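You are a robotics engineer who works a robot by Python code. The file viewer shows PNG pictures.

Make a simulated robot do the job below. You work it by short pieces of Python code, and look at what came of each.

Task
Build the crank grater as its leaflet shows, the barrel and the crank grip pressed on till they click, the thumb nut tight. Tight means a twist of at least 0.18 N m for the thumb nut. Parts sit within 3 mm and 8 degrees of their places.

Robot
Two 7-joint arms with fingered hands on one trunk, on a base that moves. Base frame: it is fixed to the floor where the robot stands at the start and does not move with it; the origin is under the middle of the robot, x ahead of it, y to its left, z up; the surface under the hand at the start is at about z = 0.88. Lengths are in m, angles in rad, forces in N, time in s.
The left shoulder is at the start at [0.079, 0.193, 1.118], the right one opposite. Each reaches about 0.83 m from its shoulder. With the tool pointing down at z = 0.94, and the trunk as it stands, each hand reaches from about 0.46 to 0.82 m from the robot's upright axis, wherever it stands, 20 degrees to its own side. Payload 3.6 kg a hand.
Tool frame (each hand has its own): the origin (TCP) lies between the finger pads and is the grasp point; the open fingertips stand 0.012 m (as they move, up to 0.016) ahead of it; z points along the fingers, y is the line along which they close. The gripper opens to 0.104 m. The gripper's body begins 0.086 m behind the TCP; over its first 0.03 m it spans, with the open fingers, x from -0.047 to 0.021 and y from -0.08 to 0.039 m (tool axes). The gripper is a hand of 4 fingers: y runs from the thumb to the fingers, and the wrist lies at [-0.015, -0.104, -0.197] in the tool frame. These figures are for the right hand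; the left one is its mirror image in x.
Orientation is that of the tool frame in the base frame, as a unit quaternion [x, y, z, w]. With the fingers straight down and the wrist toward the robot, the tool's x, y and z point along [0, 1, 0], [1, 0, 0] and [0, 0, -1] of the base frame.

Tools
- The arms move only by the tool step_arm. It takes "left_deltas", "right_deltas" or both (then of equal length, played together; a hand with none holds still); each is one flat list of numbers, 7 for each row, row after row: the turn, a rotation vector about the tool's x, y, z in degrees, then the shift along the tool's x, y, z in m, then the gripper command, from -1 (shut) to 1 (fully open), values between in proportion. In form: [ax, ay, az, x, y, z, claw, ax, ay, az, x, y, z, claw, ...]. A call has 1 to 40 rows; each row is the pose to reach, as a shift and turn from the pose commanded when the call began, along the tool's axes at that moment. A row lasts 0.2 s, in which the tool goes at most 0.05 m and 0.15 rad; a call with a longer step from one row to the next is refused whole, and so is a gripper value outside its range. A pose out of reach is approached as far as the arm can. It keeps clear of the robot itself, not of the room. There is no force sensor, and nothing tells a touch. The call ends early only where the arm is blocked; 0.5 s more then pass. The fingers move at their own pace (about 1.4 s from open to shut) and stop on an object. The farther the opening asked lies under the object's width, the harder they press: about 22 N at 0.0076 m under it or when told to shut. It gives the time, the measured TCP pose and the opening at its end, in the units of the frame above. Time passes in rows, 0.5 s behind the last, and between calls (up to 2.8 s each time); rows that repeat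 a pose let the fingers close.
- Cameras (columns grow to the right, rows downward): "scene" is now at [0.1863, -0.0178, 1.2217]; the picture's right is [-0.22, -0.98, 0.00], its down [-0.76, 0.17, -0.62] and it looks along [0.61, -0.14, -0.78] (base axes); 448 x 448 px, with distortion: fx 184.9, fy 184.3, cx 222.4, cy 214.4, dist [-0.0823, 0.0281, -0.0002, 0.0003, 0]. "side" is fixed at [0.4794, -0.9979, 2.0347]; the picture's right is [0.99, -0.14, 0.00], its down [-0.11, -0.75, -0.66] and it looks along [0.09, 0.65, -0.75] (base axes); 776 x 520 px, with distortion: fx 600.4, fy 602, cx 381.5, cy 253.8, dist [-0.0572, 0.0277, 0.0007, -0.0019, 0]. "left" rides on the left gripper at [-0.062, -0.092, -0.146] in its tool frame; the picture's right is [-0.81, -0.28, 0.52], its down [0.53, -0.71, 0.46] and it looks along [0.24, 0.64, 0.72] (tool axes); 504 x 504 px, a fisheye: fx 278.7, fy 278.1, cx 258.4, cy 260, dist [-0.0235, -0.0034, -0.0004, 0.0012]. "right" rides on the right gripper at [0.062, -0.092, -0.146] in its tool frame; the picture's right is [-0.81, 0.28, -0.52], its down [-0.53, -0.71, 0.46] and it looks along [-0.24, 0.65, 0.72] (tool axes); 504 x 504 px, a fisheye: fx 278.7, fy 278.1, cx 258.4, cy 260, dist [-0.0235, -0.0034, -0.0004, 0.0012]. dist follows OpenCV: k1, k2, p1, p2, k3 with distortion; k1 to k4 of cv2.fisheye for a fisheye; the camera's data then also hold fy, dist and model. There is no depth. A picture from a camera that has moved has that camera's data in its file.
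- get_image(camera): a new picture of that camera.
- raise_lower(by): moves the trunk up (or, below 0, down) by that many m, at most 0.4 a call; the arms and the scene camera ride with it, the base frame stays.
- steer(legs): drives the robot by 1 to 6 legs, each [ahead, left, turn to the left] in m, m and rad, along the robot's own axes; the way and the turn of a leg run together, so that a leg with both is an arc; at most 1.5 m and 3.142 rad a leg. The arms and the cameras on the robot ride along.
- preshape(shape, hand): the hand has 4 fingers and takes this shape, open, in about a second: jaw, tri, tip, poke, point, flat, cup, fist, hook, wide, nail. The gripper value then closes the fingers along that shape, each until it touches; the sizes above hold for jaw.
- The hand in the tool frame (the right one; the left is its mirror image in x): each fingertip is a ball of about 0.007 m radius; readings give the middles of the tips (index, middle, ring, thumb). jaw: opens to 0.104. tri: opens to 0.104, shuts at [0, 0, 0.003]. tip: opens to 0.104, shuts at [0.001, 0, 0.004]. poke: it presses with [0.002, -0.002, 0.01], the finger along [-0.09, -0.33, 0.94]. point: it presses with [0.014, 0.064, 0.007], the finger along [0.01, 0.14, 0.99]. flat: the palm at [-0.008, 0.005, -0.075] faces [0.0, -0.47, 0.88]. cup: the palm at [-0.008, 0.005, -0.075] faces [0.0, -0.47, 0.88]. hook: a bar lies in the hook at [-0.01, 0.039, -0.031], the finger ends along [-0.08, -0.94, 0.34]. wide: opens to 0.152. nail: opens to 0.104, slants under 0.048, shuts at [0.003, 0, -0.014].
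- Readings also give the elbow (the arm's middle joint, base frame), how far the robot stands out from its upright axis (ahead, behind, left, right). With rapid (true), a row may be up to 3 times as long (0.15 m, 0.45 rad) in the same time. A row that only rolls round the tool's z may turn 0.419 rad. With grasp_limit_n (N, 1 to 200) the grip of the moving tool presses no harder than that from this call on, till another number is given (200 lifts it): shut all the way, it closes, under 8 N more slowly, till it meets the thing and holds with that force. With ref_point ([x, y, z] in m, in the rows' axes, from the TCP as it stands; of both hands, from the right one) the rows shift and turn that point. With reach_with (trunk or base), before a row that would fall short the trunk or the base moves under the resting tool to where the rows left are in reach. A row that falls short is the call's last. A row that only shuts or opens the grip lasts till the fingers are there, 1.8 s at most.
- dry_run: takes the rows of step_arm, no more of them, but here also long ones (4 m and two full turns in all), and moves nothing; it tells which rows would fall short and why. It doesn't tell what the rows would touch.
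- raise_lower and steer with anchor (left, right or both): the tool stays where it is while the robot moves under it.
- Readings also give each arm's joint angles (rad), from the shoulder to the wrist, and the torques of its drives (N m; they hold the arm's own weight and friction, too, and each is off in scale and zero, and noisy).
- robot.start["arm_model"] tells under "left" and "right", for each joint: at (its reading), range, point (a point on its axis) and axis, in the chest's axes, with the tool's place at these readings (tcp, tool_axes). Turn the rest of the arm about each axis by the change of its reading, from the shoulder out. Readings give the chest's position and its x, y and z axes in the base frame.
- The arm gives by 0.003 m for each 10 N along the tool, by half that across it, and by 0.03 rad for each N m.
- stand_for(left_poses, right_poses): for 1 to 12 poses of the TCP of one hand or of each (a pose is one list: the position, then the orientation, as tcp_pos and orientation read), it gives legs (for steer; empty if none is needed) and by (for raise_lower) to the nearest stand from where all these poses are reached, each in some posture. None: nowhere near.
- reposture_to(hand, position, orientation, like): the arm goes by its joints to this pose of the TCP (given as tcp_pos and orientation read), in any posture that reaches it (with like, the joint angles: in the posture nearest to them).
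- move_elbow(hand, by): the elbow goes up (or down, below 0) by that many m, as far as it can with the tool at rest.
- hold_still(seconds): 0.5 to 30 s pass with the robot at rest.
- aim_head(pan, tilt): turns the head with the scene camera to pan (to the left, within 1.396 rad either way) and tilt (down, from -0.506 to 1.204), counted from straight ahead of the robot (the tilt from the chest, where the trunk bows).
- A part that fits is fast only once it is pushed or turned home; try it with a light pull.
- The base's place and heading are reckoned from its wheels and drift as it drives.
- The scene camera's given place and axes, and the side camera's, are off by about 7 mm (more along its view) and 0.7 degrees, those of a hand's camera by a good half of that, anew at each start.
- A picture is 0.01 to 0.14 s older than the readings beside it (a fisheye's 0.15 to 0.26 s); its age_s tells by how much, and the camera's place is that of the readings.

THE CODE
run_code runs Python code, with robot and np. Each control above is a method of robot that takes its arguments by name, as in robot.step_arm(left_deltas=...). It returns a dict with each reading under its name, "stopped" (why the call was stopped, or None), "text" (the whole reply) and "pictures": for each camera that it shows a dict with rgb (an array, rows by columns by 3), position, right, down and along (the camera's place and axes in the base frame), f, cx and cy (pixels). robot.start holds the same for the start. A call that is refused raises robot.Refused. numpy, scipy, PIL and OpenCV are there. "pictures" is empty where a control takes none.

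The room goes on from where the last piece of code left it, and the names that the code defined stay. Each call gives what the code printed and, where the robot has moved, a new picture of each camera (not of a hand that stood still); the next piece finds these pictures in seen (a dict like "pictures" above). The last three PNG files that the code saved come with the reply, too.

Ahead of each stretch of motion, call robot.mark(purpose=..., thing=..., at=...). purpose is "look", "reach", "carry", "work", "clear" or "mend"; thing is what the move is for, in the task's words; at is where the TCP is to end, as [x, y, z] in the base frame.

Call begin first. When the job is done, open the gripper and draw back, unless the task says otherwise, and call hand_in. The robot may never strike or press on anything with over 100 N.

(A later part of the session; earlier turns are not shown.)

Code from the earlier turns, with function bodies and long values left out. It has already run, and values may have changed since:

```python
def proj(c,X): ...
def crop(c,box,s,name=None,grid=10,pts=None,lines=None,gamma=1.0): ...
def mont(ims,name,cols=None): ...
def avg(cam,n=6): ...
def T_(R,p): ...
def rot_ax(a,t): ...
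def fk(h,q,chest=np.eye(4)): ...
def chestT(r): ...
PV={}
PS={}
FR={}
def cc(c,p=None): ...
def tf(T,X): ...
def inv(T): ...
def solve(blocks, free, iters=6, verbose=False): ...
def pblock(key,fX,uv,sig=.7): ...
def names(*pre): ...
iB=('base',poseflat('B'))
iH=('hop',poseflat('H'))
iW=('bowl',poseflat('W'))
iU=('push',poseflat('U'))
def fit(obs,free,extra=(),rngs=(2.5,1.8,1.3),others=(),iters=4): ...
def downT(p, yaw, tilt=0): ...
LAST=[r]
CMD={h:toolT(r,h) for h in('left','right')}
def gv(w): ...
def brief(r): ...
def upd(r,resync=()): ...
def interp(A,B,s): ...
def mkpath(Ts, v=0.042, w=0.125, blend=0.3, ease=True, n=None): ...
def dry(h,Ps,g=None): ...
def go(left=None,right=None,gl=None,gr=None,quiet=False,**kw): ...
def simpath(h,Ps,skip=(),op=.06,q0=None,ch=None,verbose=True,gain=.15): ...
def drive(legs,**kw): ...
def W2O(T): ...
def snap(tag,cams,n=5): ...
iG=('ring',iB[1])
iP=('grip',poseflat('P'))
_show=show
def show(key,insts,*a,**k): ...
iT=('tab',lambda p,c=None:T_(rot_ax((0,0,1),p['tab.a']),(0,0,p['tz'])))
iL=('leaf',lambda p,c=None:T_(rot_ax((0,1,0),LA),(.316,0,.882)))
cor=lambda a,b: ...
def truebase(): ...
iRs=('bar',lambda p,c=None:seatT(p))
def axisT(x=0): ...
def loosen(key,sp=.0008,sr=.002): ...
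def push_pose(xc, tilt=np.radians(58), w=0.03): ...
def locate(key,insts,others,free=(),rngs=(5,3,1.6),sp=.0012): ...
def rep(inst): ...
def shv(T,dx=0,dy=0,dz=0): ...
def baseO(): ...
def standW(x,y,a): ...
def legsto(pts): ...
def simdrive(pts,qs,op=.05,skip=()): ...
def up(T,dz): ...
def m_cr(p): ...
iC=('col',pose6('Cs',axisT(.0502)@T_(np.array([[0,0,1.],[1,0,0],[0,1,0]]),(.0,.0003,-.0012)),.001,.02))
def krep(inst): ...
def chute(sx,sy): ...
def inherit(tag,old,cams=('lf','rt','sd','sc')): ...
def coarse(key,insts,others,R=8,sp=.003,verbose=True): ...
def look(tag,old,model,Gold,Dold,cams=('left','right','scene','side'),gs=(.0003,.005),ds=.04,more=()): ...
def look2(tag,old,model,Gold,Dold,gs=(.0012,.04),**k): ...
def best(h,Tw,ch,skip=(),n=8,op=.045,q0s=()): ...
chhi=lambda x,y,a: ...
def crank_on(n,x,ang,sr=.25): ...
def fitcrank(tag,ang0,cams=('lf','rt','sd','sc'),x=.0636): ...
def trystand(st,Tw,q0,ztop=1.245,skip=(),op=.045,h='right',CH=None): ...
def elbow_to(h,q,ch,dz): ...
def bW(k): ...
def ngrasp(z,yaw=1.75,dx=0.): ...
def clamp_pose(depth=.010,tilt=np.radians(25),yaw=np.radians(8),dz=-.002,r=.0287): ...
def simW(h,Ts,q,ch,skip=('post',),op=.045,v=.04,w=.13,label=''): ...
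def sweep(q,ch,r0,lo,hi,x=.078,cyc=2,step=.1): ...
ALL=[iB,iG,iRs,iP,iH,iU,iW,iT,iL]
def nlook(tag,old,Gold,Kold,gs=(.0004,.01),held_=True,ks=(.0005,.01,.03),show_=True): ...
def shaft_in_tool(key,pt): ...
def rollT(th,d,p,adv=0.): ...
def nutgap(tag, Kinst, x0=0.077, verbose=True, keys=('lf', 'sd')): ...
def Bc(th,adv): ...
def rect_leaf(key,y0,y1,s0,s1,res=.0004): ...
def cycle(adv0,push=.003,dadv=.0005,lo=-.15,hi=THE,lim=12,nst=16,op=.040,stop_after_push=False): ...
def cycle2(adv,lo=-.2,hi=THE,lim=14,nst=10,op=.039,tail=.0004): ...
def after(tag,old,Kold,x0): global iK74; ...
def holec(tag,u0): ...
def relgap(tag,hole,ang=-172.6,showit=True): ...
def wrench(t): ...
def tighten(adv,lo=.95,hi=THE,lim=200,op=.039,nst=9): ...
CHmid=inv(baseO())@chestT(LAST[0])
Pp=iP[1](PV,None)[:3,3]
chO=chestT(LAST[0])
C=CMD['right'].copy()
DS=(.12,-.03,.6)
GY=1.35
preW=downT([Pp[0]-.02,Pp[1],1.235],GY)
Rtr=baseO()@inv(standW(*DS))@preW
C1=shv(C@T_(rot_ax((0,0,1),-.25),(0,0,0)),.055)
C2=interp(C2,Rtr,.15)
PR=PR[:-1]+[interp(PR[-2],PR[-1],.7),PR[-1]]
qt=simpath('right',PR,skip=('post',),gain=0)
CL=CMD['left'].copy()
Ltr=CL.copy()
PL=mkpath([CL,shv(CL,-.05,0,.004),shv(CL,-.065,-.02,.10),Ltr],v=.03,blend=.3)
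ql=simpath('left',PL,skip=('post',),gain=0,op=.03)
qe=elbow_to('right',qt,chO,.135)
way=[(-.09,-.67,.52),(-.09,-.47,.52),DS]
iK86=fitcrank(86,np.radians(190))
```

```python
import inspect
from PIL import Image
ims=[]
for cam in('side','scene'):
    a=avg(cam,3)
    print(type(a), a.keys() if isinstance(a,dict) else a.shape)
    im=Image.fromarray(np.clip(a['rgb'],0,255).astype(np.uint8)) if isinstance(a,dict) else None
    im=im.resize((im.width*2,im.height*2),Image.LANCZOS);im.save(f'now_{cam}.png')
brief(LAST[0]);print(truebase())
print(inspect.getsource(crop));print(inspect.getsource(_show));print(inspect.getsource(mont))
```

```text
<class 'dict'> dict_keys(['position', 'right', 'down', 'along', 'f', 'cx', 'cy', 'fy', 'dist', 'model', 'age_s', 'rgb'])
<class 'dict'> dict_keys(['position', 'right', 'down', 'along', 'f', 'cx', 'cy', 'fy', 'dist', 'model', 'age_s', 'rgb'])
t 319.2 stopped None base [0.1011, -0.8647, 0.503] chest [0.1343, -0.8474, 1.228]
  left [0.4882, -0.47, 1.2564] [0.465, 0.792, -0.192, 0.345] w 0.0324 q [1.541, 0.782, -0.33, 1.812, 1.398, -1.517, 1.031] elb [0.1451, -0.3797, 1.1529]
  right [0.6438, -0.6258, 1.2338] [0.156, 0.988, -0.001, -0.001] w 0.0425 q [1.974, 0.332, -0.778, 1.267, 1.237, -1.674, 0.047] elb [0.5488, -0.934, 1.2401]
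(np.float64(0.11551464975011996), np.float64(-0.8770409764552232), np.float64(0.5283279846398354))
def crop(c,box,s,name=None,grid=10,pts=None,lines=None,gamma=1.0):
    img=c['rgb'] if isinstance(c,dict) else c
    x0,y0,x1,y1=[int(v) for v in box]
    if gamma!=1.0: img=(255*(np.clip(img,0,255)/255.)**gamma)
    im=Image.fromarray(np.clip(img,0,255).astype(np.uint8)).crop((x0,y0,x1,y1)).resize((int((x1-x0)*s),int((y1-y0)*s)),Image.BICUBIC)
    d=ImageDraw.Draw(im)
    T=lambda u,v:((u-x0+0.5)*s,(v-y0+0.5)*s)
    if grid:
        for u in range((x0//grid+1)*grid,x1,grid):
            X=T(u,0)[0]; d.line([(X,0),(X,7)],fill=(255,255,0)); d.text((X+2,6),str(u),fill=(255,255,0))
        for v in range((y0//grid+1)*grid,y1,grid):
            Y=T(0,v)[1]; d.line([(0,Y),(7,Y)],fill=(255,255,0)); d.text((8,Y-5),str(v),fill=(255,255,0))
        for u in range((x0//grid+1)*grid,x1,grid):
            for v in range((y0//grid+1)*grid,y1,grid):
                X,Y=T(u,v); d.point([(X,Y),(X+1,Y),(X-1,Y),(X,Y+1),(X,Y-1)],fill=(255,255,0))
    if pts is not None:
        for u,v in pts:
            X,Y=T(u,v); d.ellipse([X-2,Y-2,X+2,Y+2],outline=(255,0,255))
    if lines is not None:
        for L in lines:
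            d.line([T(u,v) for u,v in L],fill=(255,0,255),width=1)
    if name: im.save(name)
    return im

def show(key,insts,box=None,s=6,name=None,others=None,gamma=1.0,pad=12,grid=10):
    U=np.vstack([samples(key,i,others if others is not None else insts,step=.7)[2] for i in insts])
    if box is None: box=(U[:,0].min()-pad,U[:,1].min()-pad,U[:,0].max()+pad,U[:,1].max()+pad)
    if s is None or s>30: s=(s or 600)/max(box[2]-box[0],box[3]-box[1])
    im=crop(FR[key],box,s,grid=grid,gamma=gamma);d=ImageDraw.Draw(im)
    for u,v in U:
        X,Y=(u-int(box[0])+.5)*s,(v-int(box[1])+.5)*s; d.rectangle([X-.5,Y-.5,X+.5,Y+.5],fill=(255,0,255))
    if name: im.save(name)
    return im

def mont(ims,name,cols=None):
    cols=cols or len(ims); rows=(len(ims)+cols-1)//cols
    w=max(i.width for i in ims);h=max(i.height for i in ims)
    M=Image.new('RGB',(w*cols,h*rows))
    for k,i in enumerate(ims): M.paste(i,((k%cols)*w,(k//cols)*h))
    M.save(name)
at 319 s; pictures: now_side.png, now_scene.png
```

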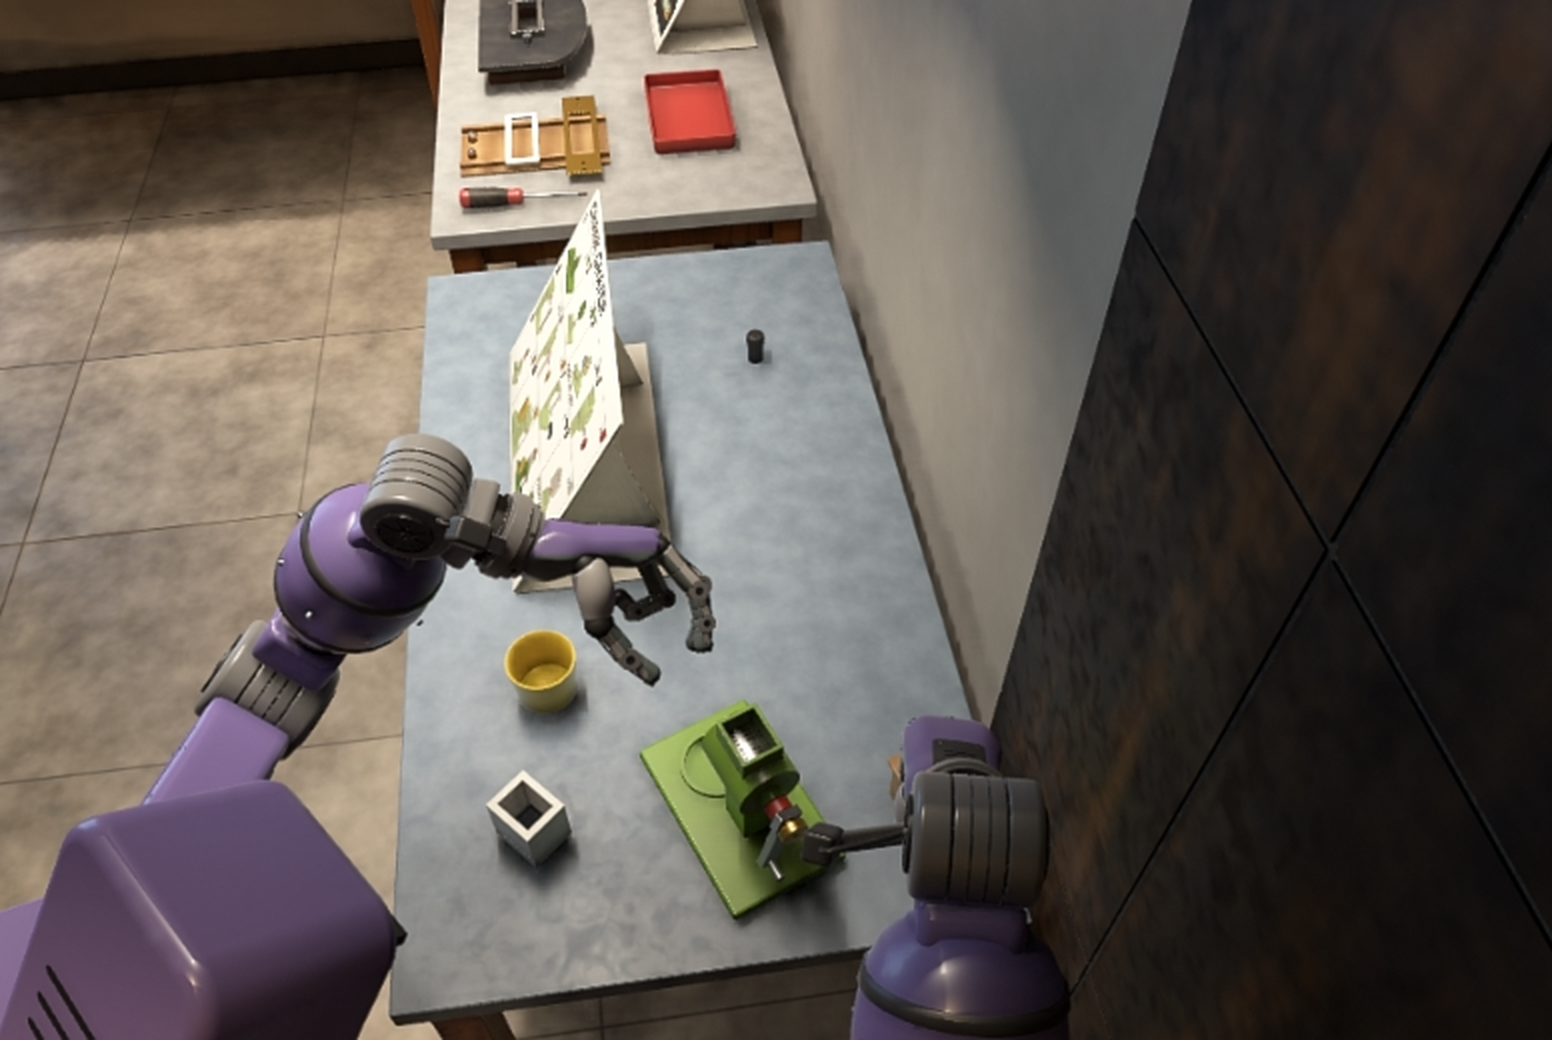

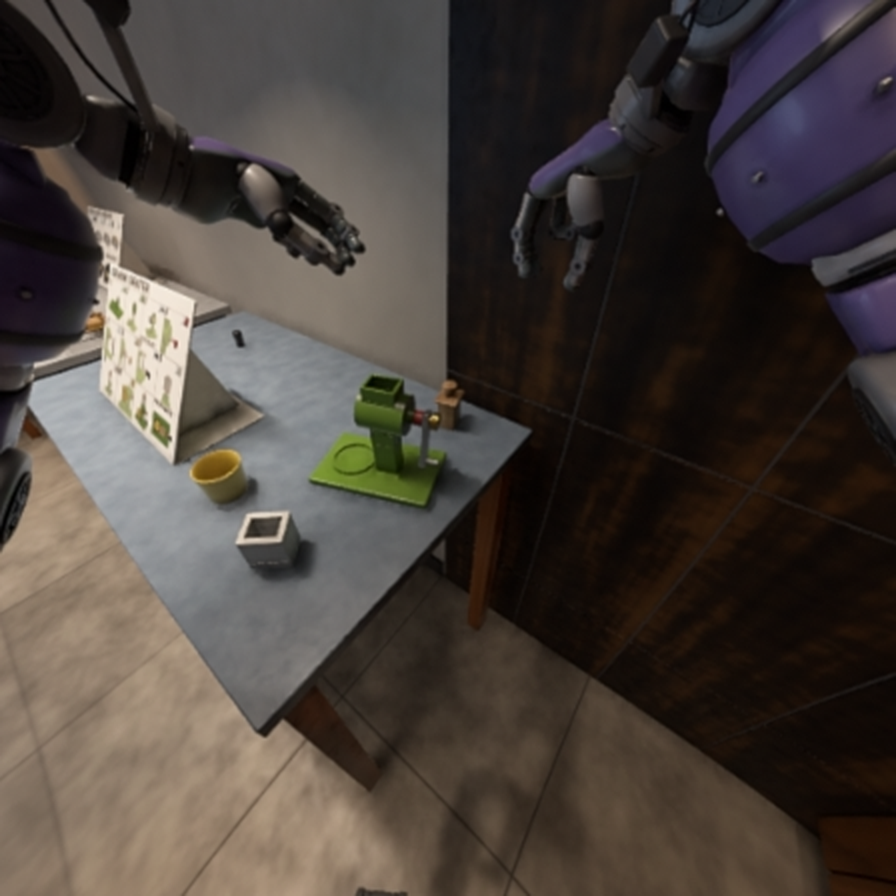

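```python
m=LAST[0];ql=np.array(m['left_joint angles']);qr=np.array(m['right_joint angles']);ch=chestT(m)
qe=elbow_to('right',qr,ch,.145);print(qe.round(2),fk('right',qe,ch)[1][3].round(3))
print(Pp)
for DS in[(.12,-.03,.6),(.12,0.0,.6),(.12,0.02,.55),(.11,0.03,.6),(.12,0.05,.5)]:
    way=[(-.09,-.67,.52),(-.09,-.47,.52),DS];simdrive(way,{'left':ql,'right':qe})
    for GY in(1.2,1.35,1.5):
        print(DS,GY,trystand(DS,downT(Pp+[0,0,.037],GY),qe,CH=CHmid,skip=('grip',)))
```

```text
[ 2.62  0.46 -1.96  1.27  2.15 -1.03 -0.03] [ 0.509 -0.991  1.385]
[0.6586 0.2606 0.8798]
legs 0.294 {}
(0.12, -0.03, 0.6) 1.2 ((0.049, 'leaf', 1), np.float64(0.0), np.float64(0.15), [2.25, 0.37, -2.41, 1.44, 1.58, -0.3, 0.58], [0.57, -0.07, 1.281])
(0.12, -0.03, 0.6) 1.35 ((0.034, 'leaf', 1), np.float64(0.0), np.float64(0.32), [2.16, 0.44, -2.24, 1.38, 1.81, -0.39, 0.1], [0.579, -0.088, 1.254])
(0.12, -0.03, 0.6) 1.5 ((0.021, 'leaf', 1), np.float64(0.0), np.float64(0.43), [2.06, 0.48, -2.09, 1.31, 1.97, -0.5, -0.27], [0.583, -0.096, 1.231])
legs 0.294 {}
(0.12, 0.0, 0.6) 1.2 ((0.051, 'leaf', 1), np.float64(0.0), np.float64(0.14), [2.28, 0.46, -2.42, 1.54, 1.45, -0.3, 0.66], [0.576, -0.068, 1.286])
(0.12, 0.0, 0.6) 1.35 ((0.037, 'leaf', 1), np.float64(0.0), np.float64(0.29), [2.19, 0.53, -2.28, 1.49, 1.74, -0.36, 0.15], [0.583, -0.085, 1.261])
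(0.12, 0.0, 0.6) 1.5 ((0.023, 'leaf', 1), np.float64(0.0), np.float64(0.39), [2.09, 0.57, -2.12, 1.42, 1.93, -0.47, -0.25], [0.587, -0.094, 1.237])
legs 0.294 {}
(0.12, 0.02, 0.55) 1.2 ((0.052, 'leaf', 1), np.float64(0.0), np.float64(0.15), [2.28, 0.44, -2.41, 1.55, 1.47, -0.29, 0.61], [0.572, -0.067, 1.285])
(0.12, 0.02, 0.55) 1.35 ((0.037, 'leaf', 1), np.float64(0.0), np.float64(0.31), [2.18, 0.52, -2.26, 1.5, 1.76, -0.37, 0.1], [0.578, -0.084, 1.26])
(0.12, 0.02, 0.55) 1.5 ((0.024, 'leaf', 1), np.float64(0.0), np.float64(0.4), [2.09, 0.56, -2.11, 1.43, 1.94, -0.48, -0.29], [0.581, -0.093, 1.236])
legs 0.294 {}
(0.11, 0.03, 0.6) 1.2 ((0.05, 'leaf', 1), np.float64(0.0), np.float64(0.16), [2.28, 0.56, -2.4, 1.59, 1.44, -0.31, 0.59], [0.572, -0.07, 1.281])
(0.11, 0.03, 0.6) 1.35 ((0.037, 'leaf', 1), np.float64(0.0), np.float64(0.3), [2.19, 0.62, -2.26, 1.53, 1.74, -0.38, 0.08], [0.576, -0.084, 1.259])
(0.11, 0.03, 0.6) 1.5 ((0.025, 'leaf', 1), np.float64(0.0), np.float64(0.36), [2.1, 0.66, -2.12, 1.46, 1.94, -0.49, -0.31], [0.579, -0.092, 1.236])
legs 0.294 {}
(0.12, 0.05, 0.5) 1.2 ((0.053, 'leaf', 1), np.float64(0.0), np.float64(0.17), [2.28, 0.47, -2.4, 1.59, 1.47, -0.29, 0.56], [0.568, -0.066, 1.285])
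(0.12, 0.05, 0.5) 1.35 ((0.038, 'leaf', 1), np.float64(0.0), np.float64(0.32), [2.18, 0.54, -2.24, 1.53, 1.77, -0.38, 0.05], [0.573, -0.083, 1.259])
(0.12, 0.05, 0.5) 1.5 ((0.026, 'leaf', 1), np.float64(0.0), np.float64(0.37), [2.08, 0.58, -2.1, 1.46, 1.95, -0.49, -0.33], [0.575, -0.091, 1.235])
at 319 s; pictures: none, as the robot has not moved
```

```python
robot.mark(purpose='reach',thing='crank grip',at=[.659,.261,.917])
r=upd(robot.move_elbow(hand='right',by=.145),('right',));brief(r)
ql=np.array(r['left_joint angles']);qr=np.array(r['right_joint angles'])
DS=(.12,0.0,.58);way=[(-.09,-.67,.52),(-.09,-.47,.52),DS];simdrive(way,{'left':ql,'right':qr})
for GY in(1.2,1.3,1.4): print(GY,trystand(DS,downT(Pp+[0,0,.037],GY),qr,CH=inv(baseO())@chestT(LAST[0]),skip=('grip',)))
print(legsto(way));print({k:v for k,v in r.items() if 'stands' in k or 'out' in k})
```

```text
t 321.2 stopped None base [0.1011, -0.8647, 0.503] chest [0.1336, -0.8468, 1.2305]
  left [0.4895, -0.4695, 1.2561] [0.465, 0.792, -0.192, 0.345] w 0.0324 q [1.534, 0.785, -0.333, 1.812, 1.4, -1.51, 1.028] elb [0.1438, -0.3789, 1.1525]
  right [0.6461, -0.6252, 1.2328] [0.157, 0.988, -0.001, 0.0] w 0.0425 q [2.608, 0.456, -1.962, 1.265, 2.15, -1.025, -0.035] elb [0.5093, -0.9873, 1.3892]
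legs 0.294 {}
1.2 ((0.052, 'leaf', 1), np.float64(0.0), np.float64(0.15), [2.26, 0.43, -2.42, 1.52, 1.49, -0.29, 0.62], [0.573, -0.067, 1.285])
1.3 ((0.043, 'leaf', 1), np.float64(0.0), np.float64(0.25), [2.2, 0.48, -2.31, 1.48, 1.69, -0.34, 0.27], [0.578, -0.08, 1.268])
1.4 ((0.033, 'leaf', 1), np.float64(0.0), np.float64(0.36), [2.13, 0.52, -2.2, 1.44, 1.83, -0.41, -0.03], [0.581, -0.089, 1.251])
[[-0.0743, 0.2821, -0.0083], [0.0994, 0.1736, 0.0], [0.4248, 0.291, 0.06]]
{'stands out': [0.653, 0.26, 0.483, 0.383], "right joints allow a turn about the tool's z of": [2.094, -0.873], "left joints allow a turn about the tool's z of": [2.094, -2.094]}
at 321 s; pictures: scene, side
```

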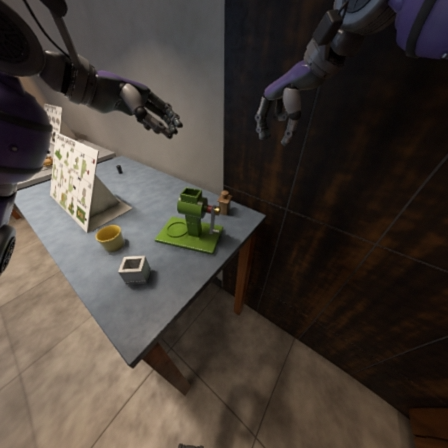

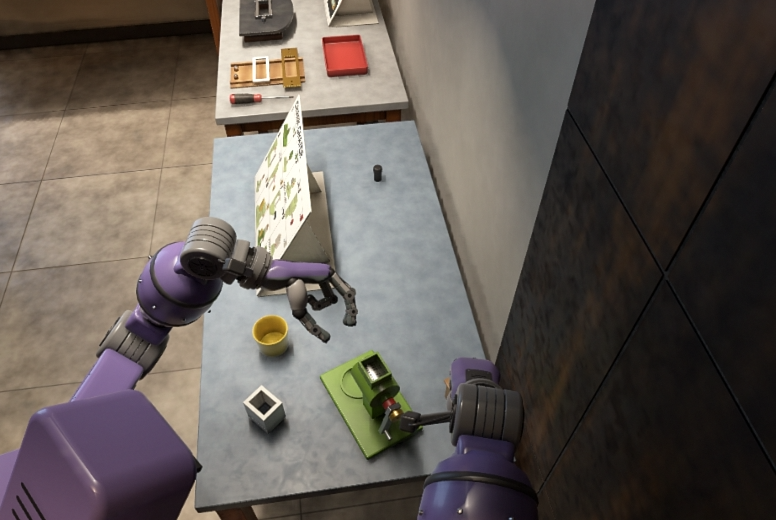

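```python
r=drive(legsto(way));print(truebase())
snap(87,['left','right','scene','side'],n=5)
```

```text
t 329.1 stopped None base [0.1191, -0.002, 0.568] chest [0.1517, 0.0227, 1.2296]
  left [0.482, 0.4211, 1.2561] [0.439, 0.806, -0.182, 0.351] w 0.0324 q [1.534, 0.785, -0.333, 1.812, 1.398, -1.51, 1.03] elb [0.1315, 0.4907, 1.1515]
  right [0.6483, 0.2768, 1.2327] [0.124, 0.992, -0.002, 0.0] w 0.0425 q [2.606, 0.456, -1.96, 1.267, 2.149, -1.026, -0.033] elb [0.5363, -0.0961, 1.3827]
(np.float64(0.11166076027610469), np.float64(-0.014161820642590197), np.float64(0.5933279846398354))
at 329 s; pictures: scene, right, left, side
```

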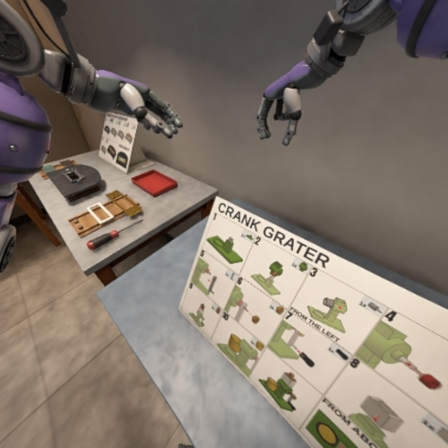

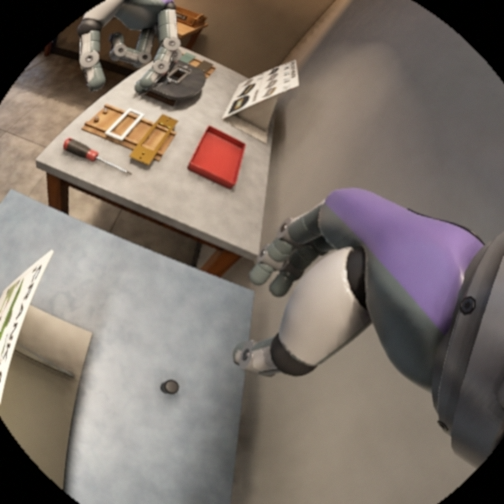

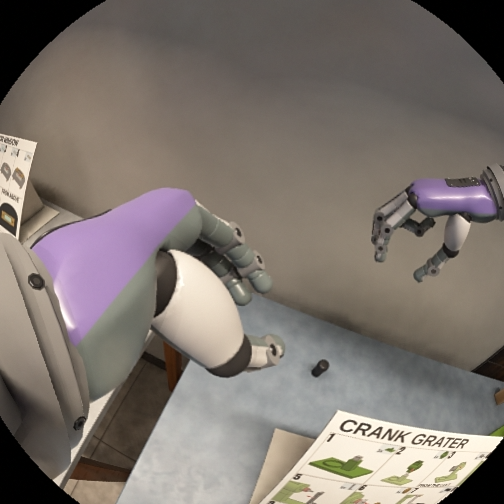

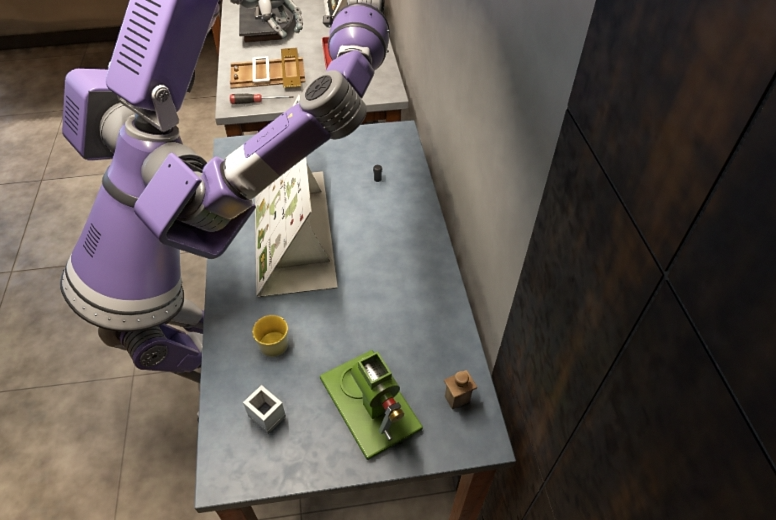

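```python
print([PV[n] for n in names('s12')])
for k,pts in(('rt87',[cor('x1','y1'),cor('x0','y1'),lambda p:Pp+[0,0,.045]]),('lf87',[lambda p:Pp+[0,0,.045]]),('sc87',[cor('x0','y1')])):
    print(k,[proj(cc(k),f(PV))[0].round(1) if f(PV).ndim==2 else proj(cc(k),f(PV)[None])[0].round(1) for f in pts])
mont([show('rt87',[iT,iL,iP],(0,150,300,450),3,others=ALL),show('lf87',[iT,iL,iP],(120,250,504,504),2.5,others=ALL),show('sc87',[iT,iL],(80,170,448,448),2.5,others=ALL)],'m87.png',2)
```

```text
[-0.0050955678586932915, -0.001217726753302145, 0.025327984639835422, 0.0]
rt87 [array([253., 286.]), array([ 11.6, 184.4]), array([170.9, 379.8])]
lf87 [array([319.1, 362.4])]
sc87 [array([ 93.3, 290.8])]
at 329 s; pictures: m87.png
```

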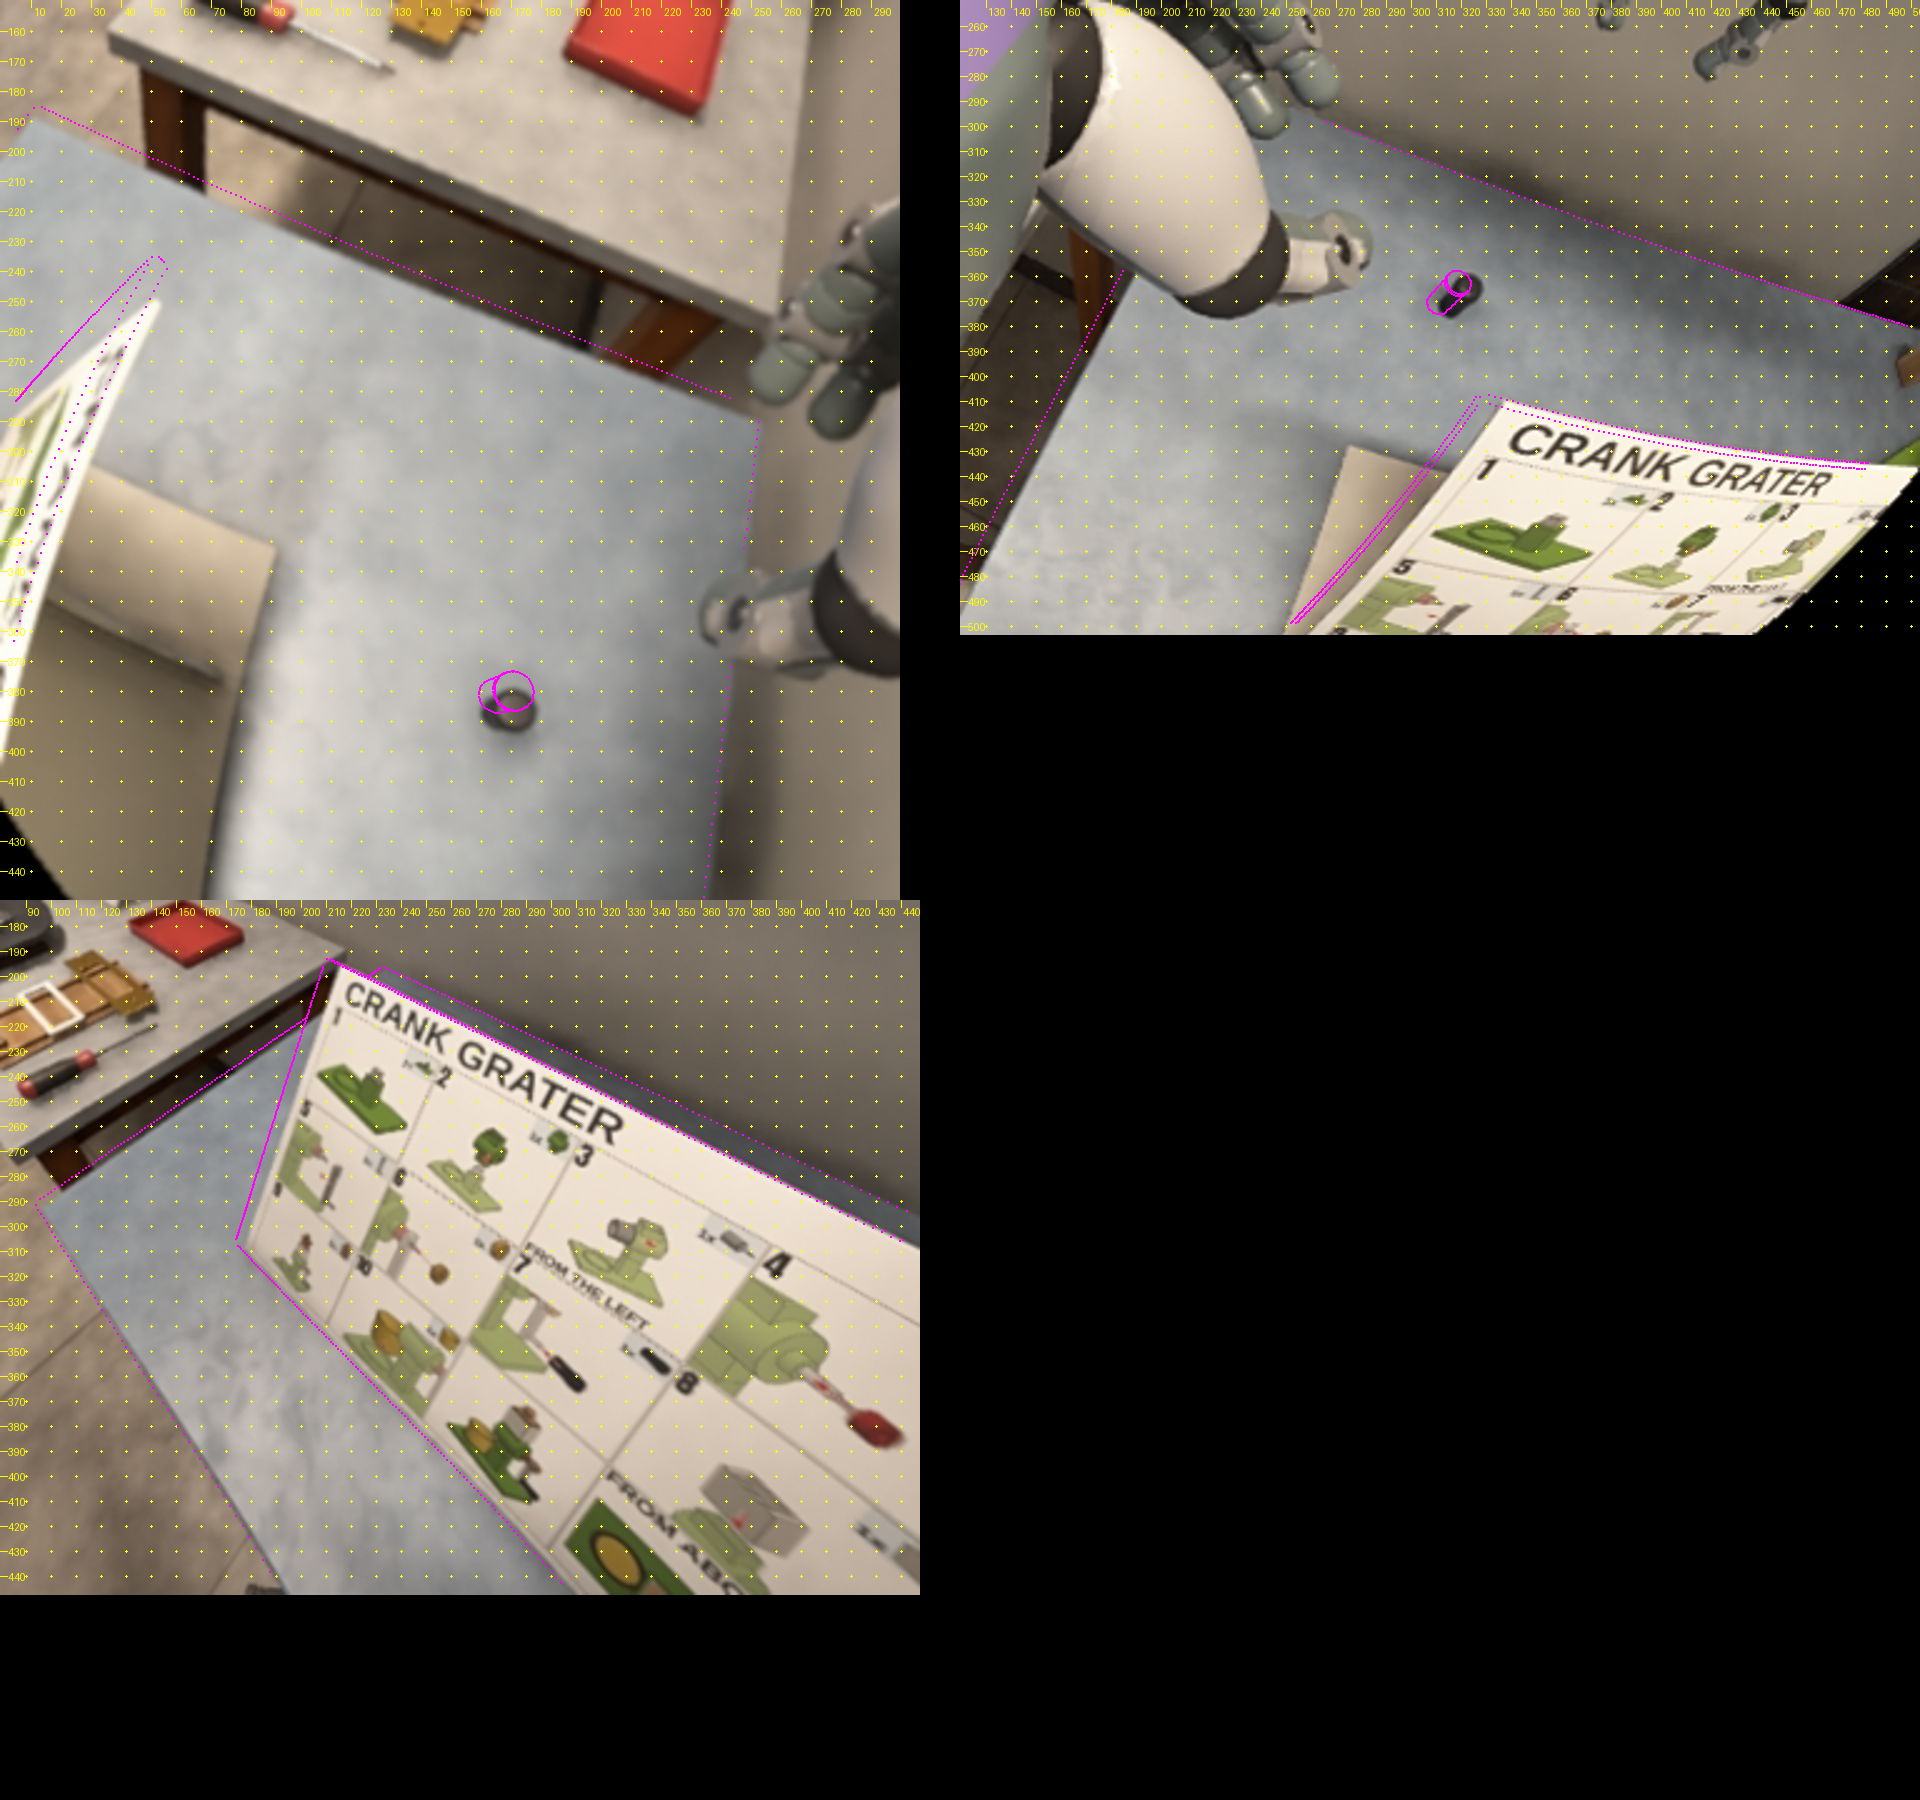

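```python
top=lambda p:np.array([p['P.x'],p['P.y'],.88+.0448])
solve([pblock('rt87',cor('x1','y1'),(254,291.5),1),pblock('rt87',cor('x0','y1'),(11,190),1),pblock('rt87',top,(171.7,386.3)),pblock('lf87',top,(322.5,364.8)),pblock('sc87',cor('x0','y1'),(98,293),1.5)],names('s12'))
print([round(PV[n],4) for n in names('s12')])
obs=[(k,i) for k in('rt87','lf87','sc87') for i in(iT,iL)]+[('rt87',iP),('lf87',iP)]
sg,M=fit(obs,names('s12'),rngs=(3,2,1.5),others=ALL);print([round(PV[n],4) for n in names('s12')],truebase())
for k in('rt87','lf87'): loosen(k,.0015,.003)
PS['P.x']=(PV['P.x'],.002);PS['P.y']=(PV['P.y'],.002)
sg,M=fit(obs+[('sd87',iP)],names('s12')+names('rt87')+names('lf87')+['P.x','P.y'],rngs=(2,1.5),others=ALL);print([round(PV[n],4) for n in names('s12')],truebase(),PV['P.x'],PV['P.y'])
mont([show('rt87',[iT,iL,iP],(0,150,300,450),2.5,others=ALL),show('lf87',[iT,iL,iP],(200,250,504,504),2.5,others=ALL),show('rt87',[iP],(150,366,190,406),14,others=ALL),show('lf87',[iP],(300,348,340,388),14,others=ALL)],'m87.png',2)
```

```text
[np.float64(-0.0071), np.float64(0.009), np.float64(0.0282), np.float64(0.0001)]
[np.float64(-0.0077), np.float64(0.011), np.float64(0.0282), np.float64(0.0005)] (np.float64(0.108852222812741), np.float64(-0.0031774432362503572), np.float64(0.5962098441275311))
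[np.float64(-0.0075), np.float64(0.0113), np.float64(0.0273), np.float64(0.0004)] (np.float64(0.10909341086113271), np.float64(-0.0025554545166301306), np.float64(0.5953409457785627)) 0.6583099342021895 0.26070960651433805
at 329 s; pictures: m87.png
```

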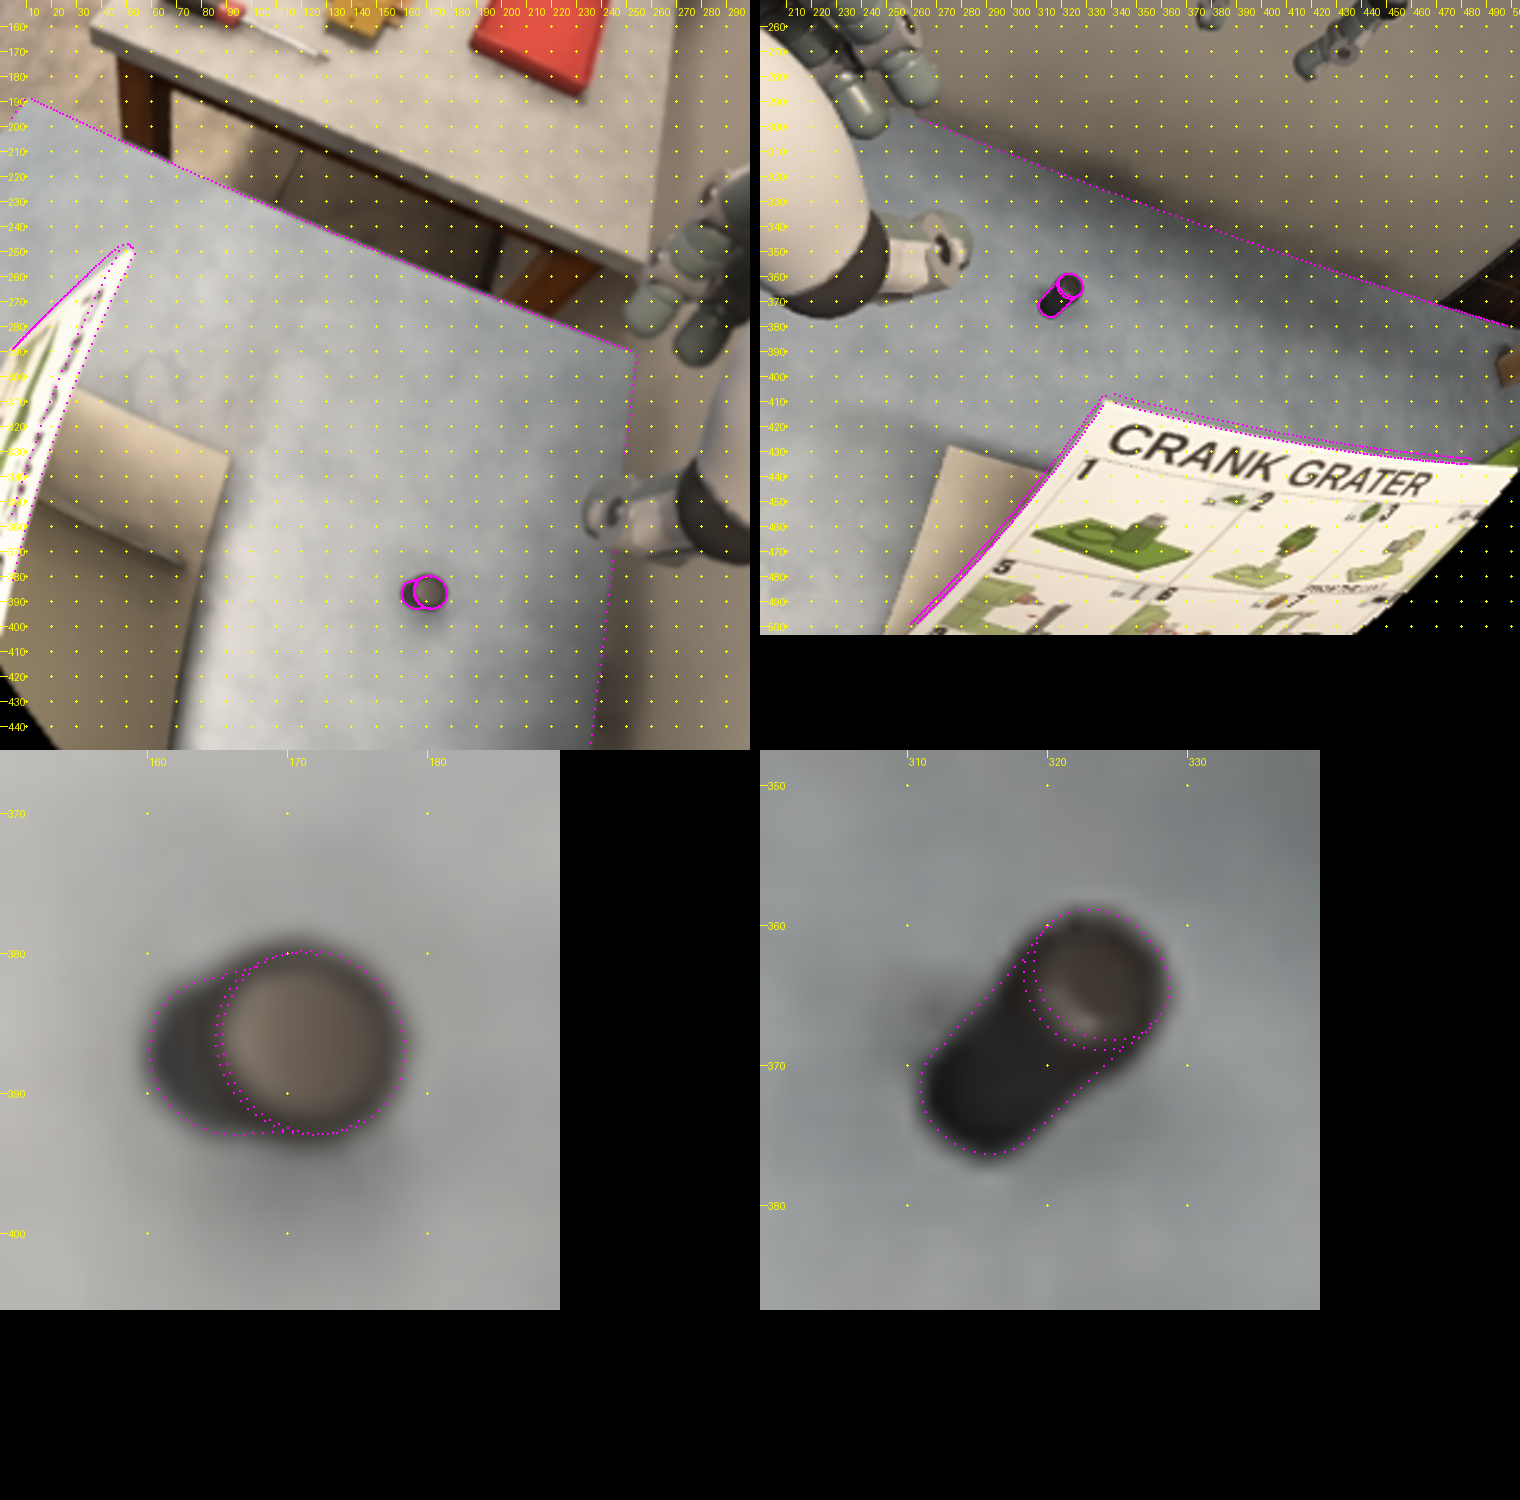

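```python
Pp=np.array([PV['P.x'],PV['P.y'],.8798]);GY=1.3
Tg=W2O(downT(Pp+[0,0,.03],GY))
Ps=mkpath([CMD['right'],up(Tg,.24),up(Tg,.055)],v=.045)
simpath('right',Ps,gain=0,op=.045);ok=dry('right',Ps)
if ok:
    m=go(right=Ps,gr=gv(.042))
    snap(88,['left','right','side'],n=7)
```

```text
right 9 rows; err 0.0 lim (0.31, 3, 8) {'grip': (0.029, 10, 8)} end q [ 2.27  0.55 -2.25  1.51  1.78 -0.45  0.17] elbow [ 0.576 -0.106  1.287]
dry: every row is in reach
right t 331.4 pos [0.6744, 0.2472, 0.9627] off(tool,mm) [1.2 0.7 1.7] deg [0.02 0.11 0.05] w 0.0425 q [2.222, 0.581, -2.162, 1.51, 1.702, -0.503, 0.195] elb [0.5787, -0.112, 1.2761] chest [0.1515, 0.0234, 1.2294]
at 331 s; pictures: scene, right, side
```

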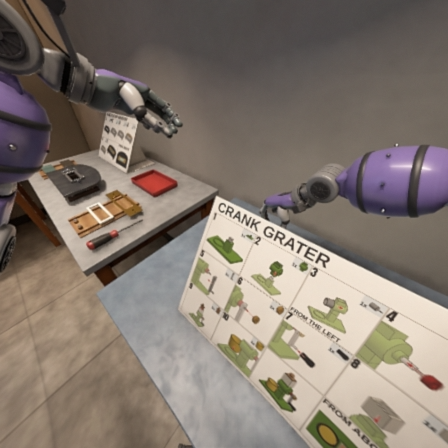

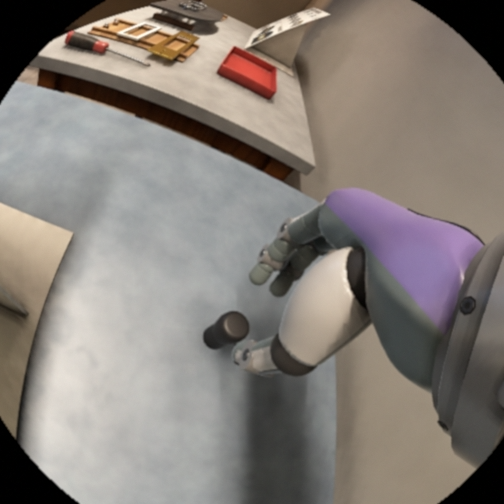

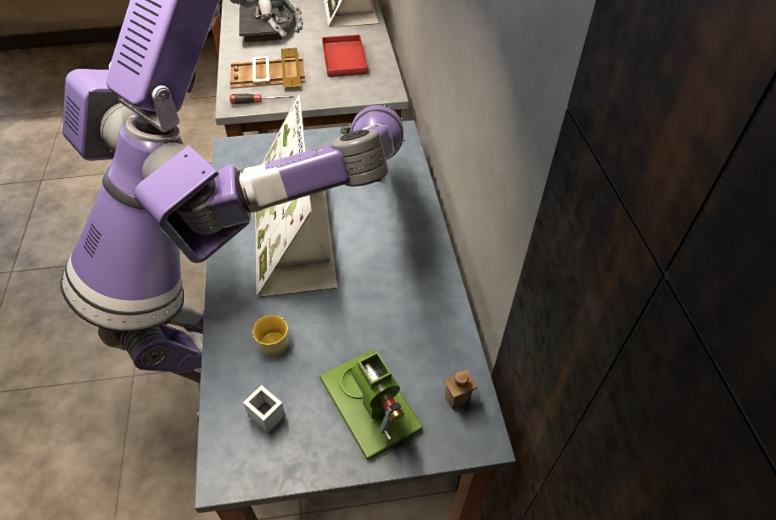

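```python
inherit(88,87,('lf','sd'))
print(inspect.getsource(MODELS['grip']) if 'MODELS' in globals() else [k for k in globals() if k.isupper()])
mont([show('rt88',[iP],(190,295,265,365),10,others=ALL,gamma=.6),crop(FR['rt88'],(190,295,265,365),10,gamma=.5),show('lf88',[iP],(295,335,355,390),12,others=ALL,gamma=.6),crop(FR['sc87'],(260,310,360,400),7.5,gamma=.7)],'m88.png',2)
```

```text
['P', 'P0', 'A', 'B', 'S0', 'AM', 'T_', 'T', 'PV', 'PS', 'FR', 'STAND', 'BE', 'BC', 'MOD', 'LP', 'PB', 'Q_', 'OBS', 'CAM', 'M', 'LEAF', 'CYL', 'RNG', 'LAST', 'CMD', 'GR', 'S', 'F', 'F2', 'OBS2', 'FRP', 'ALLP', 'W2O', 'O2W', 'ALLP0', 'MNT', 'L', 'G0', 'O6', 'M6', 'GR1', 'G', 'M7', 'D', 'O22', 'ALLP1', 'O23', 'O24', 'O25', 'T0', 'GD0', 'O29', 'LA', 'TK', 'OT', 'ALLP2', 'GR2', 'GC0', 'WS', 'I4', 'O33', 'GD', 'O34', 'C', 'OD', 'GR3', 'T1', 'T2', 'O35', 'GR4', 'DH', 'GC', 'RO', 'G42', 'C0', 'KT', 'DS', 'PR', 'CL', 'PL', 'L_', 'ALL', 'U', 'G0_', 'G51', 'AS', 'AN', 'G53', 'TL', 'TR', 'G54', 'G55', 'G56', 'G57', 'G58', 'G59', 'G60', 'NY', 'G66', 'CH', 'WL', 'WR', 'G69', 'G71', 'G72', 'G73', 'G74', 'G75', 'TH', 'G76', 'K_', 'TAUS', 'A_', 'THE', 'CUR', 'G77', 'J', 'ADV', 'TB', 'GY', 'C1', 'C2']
at 331 s; pictures: m88.png
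```

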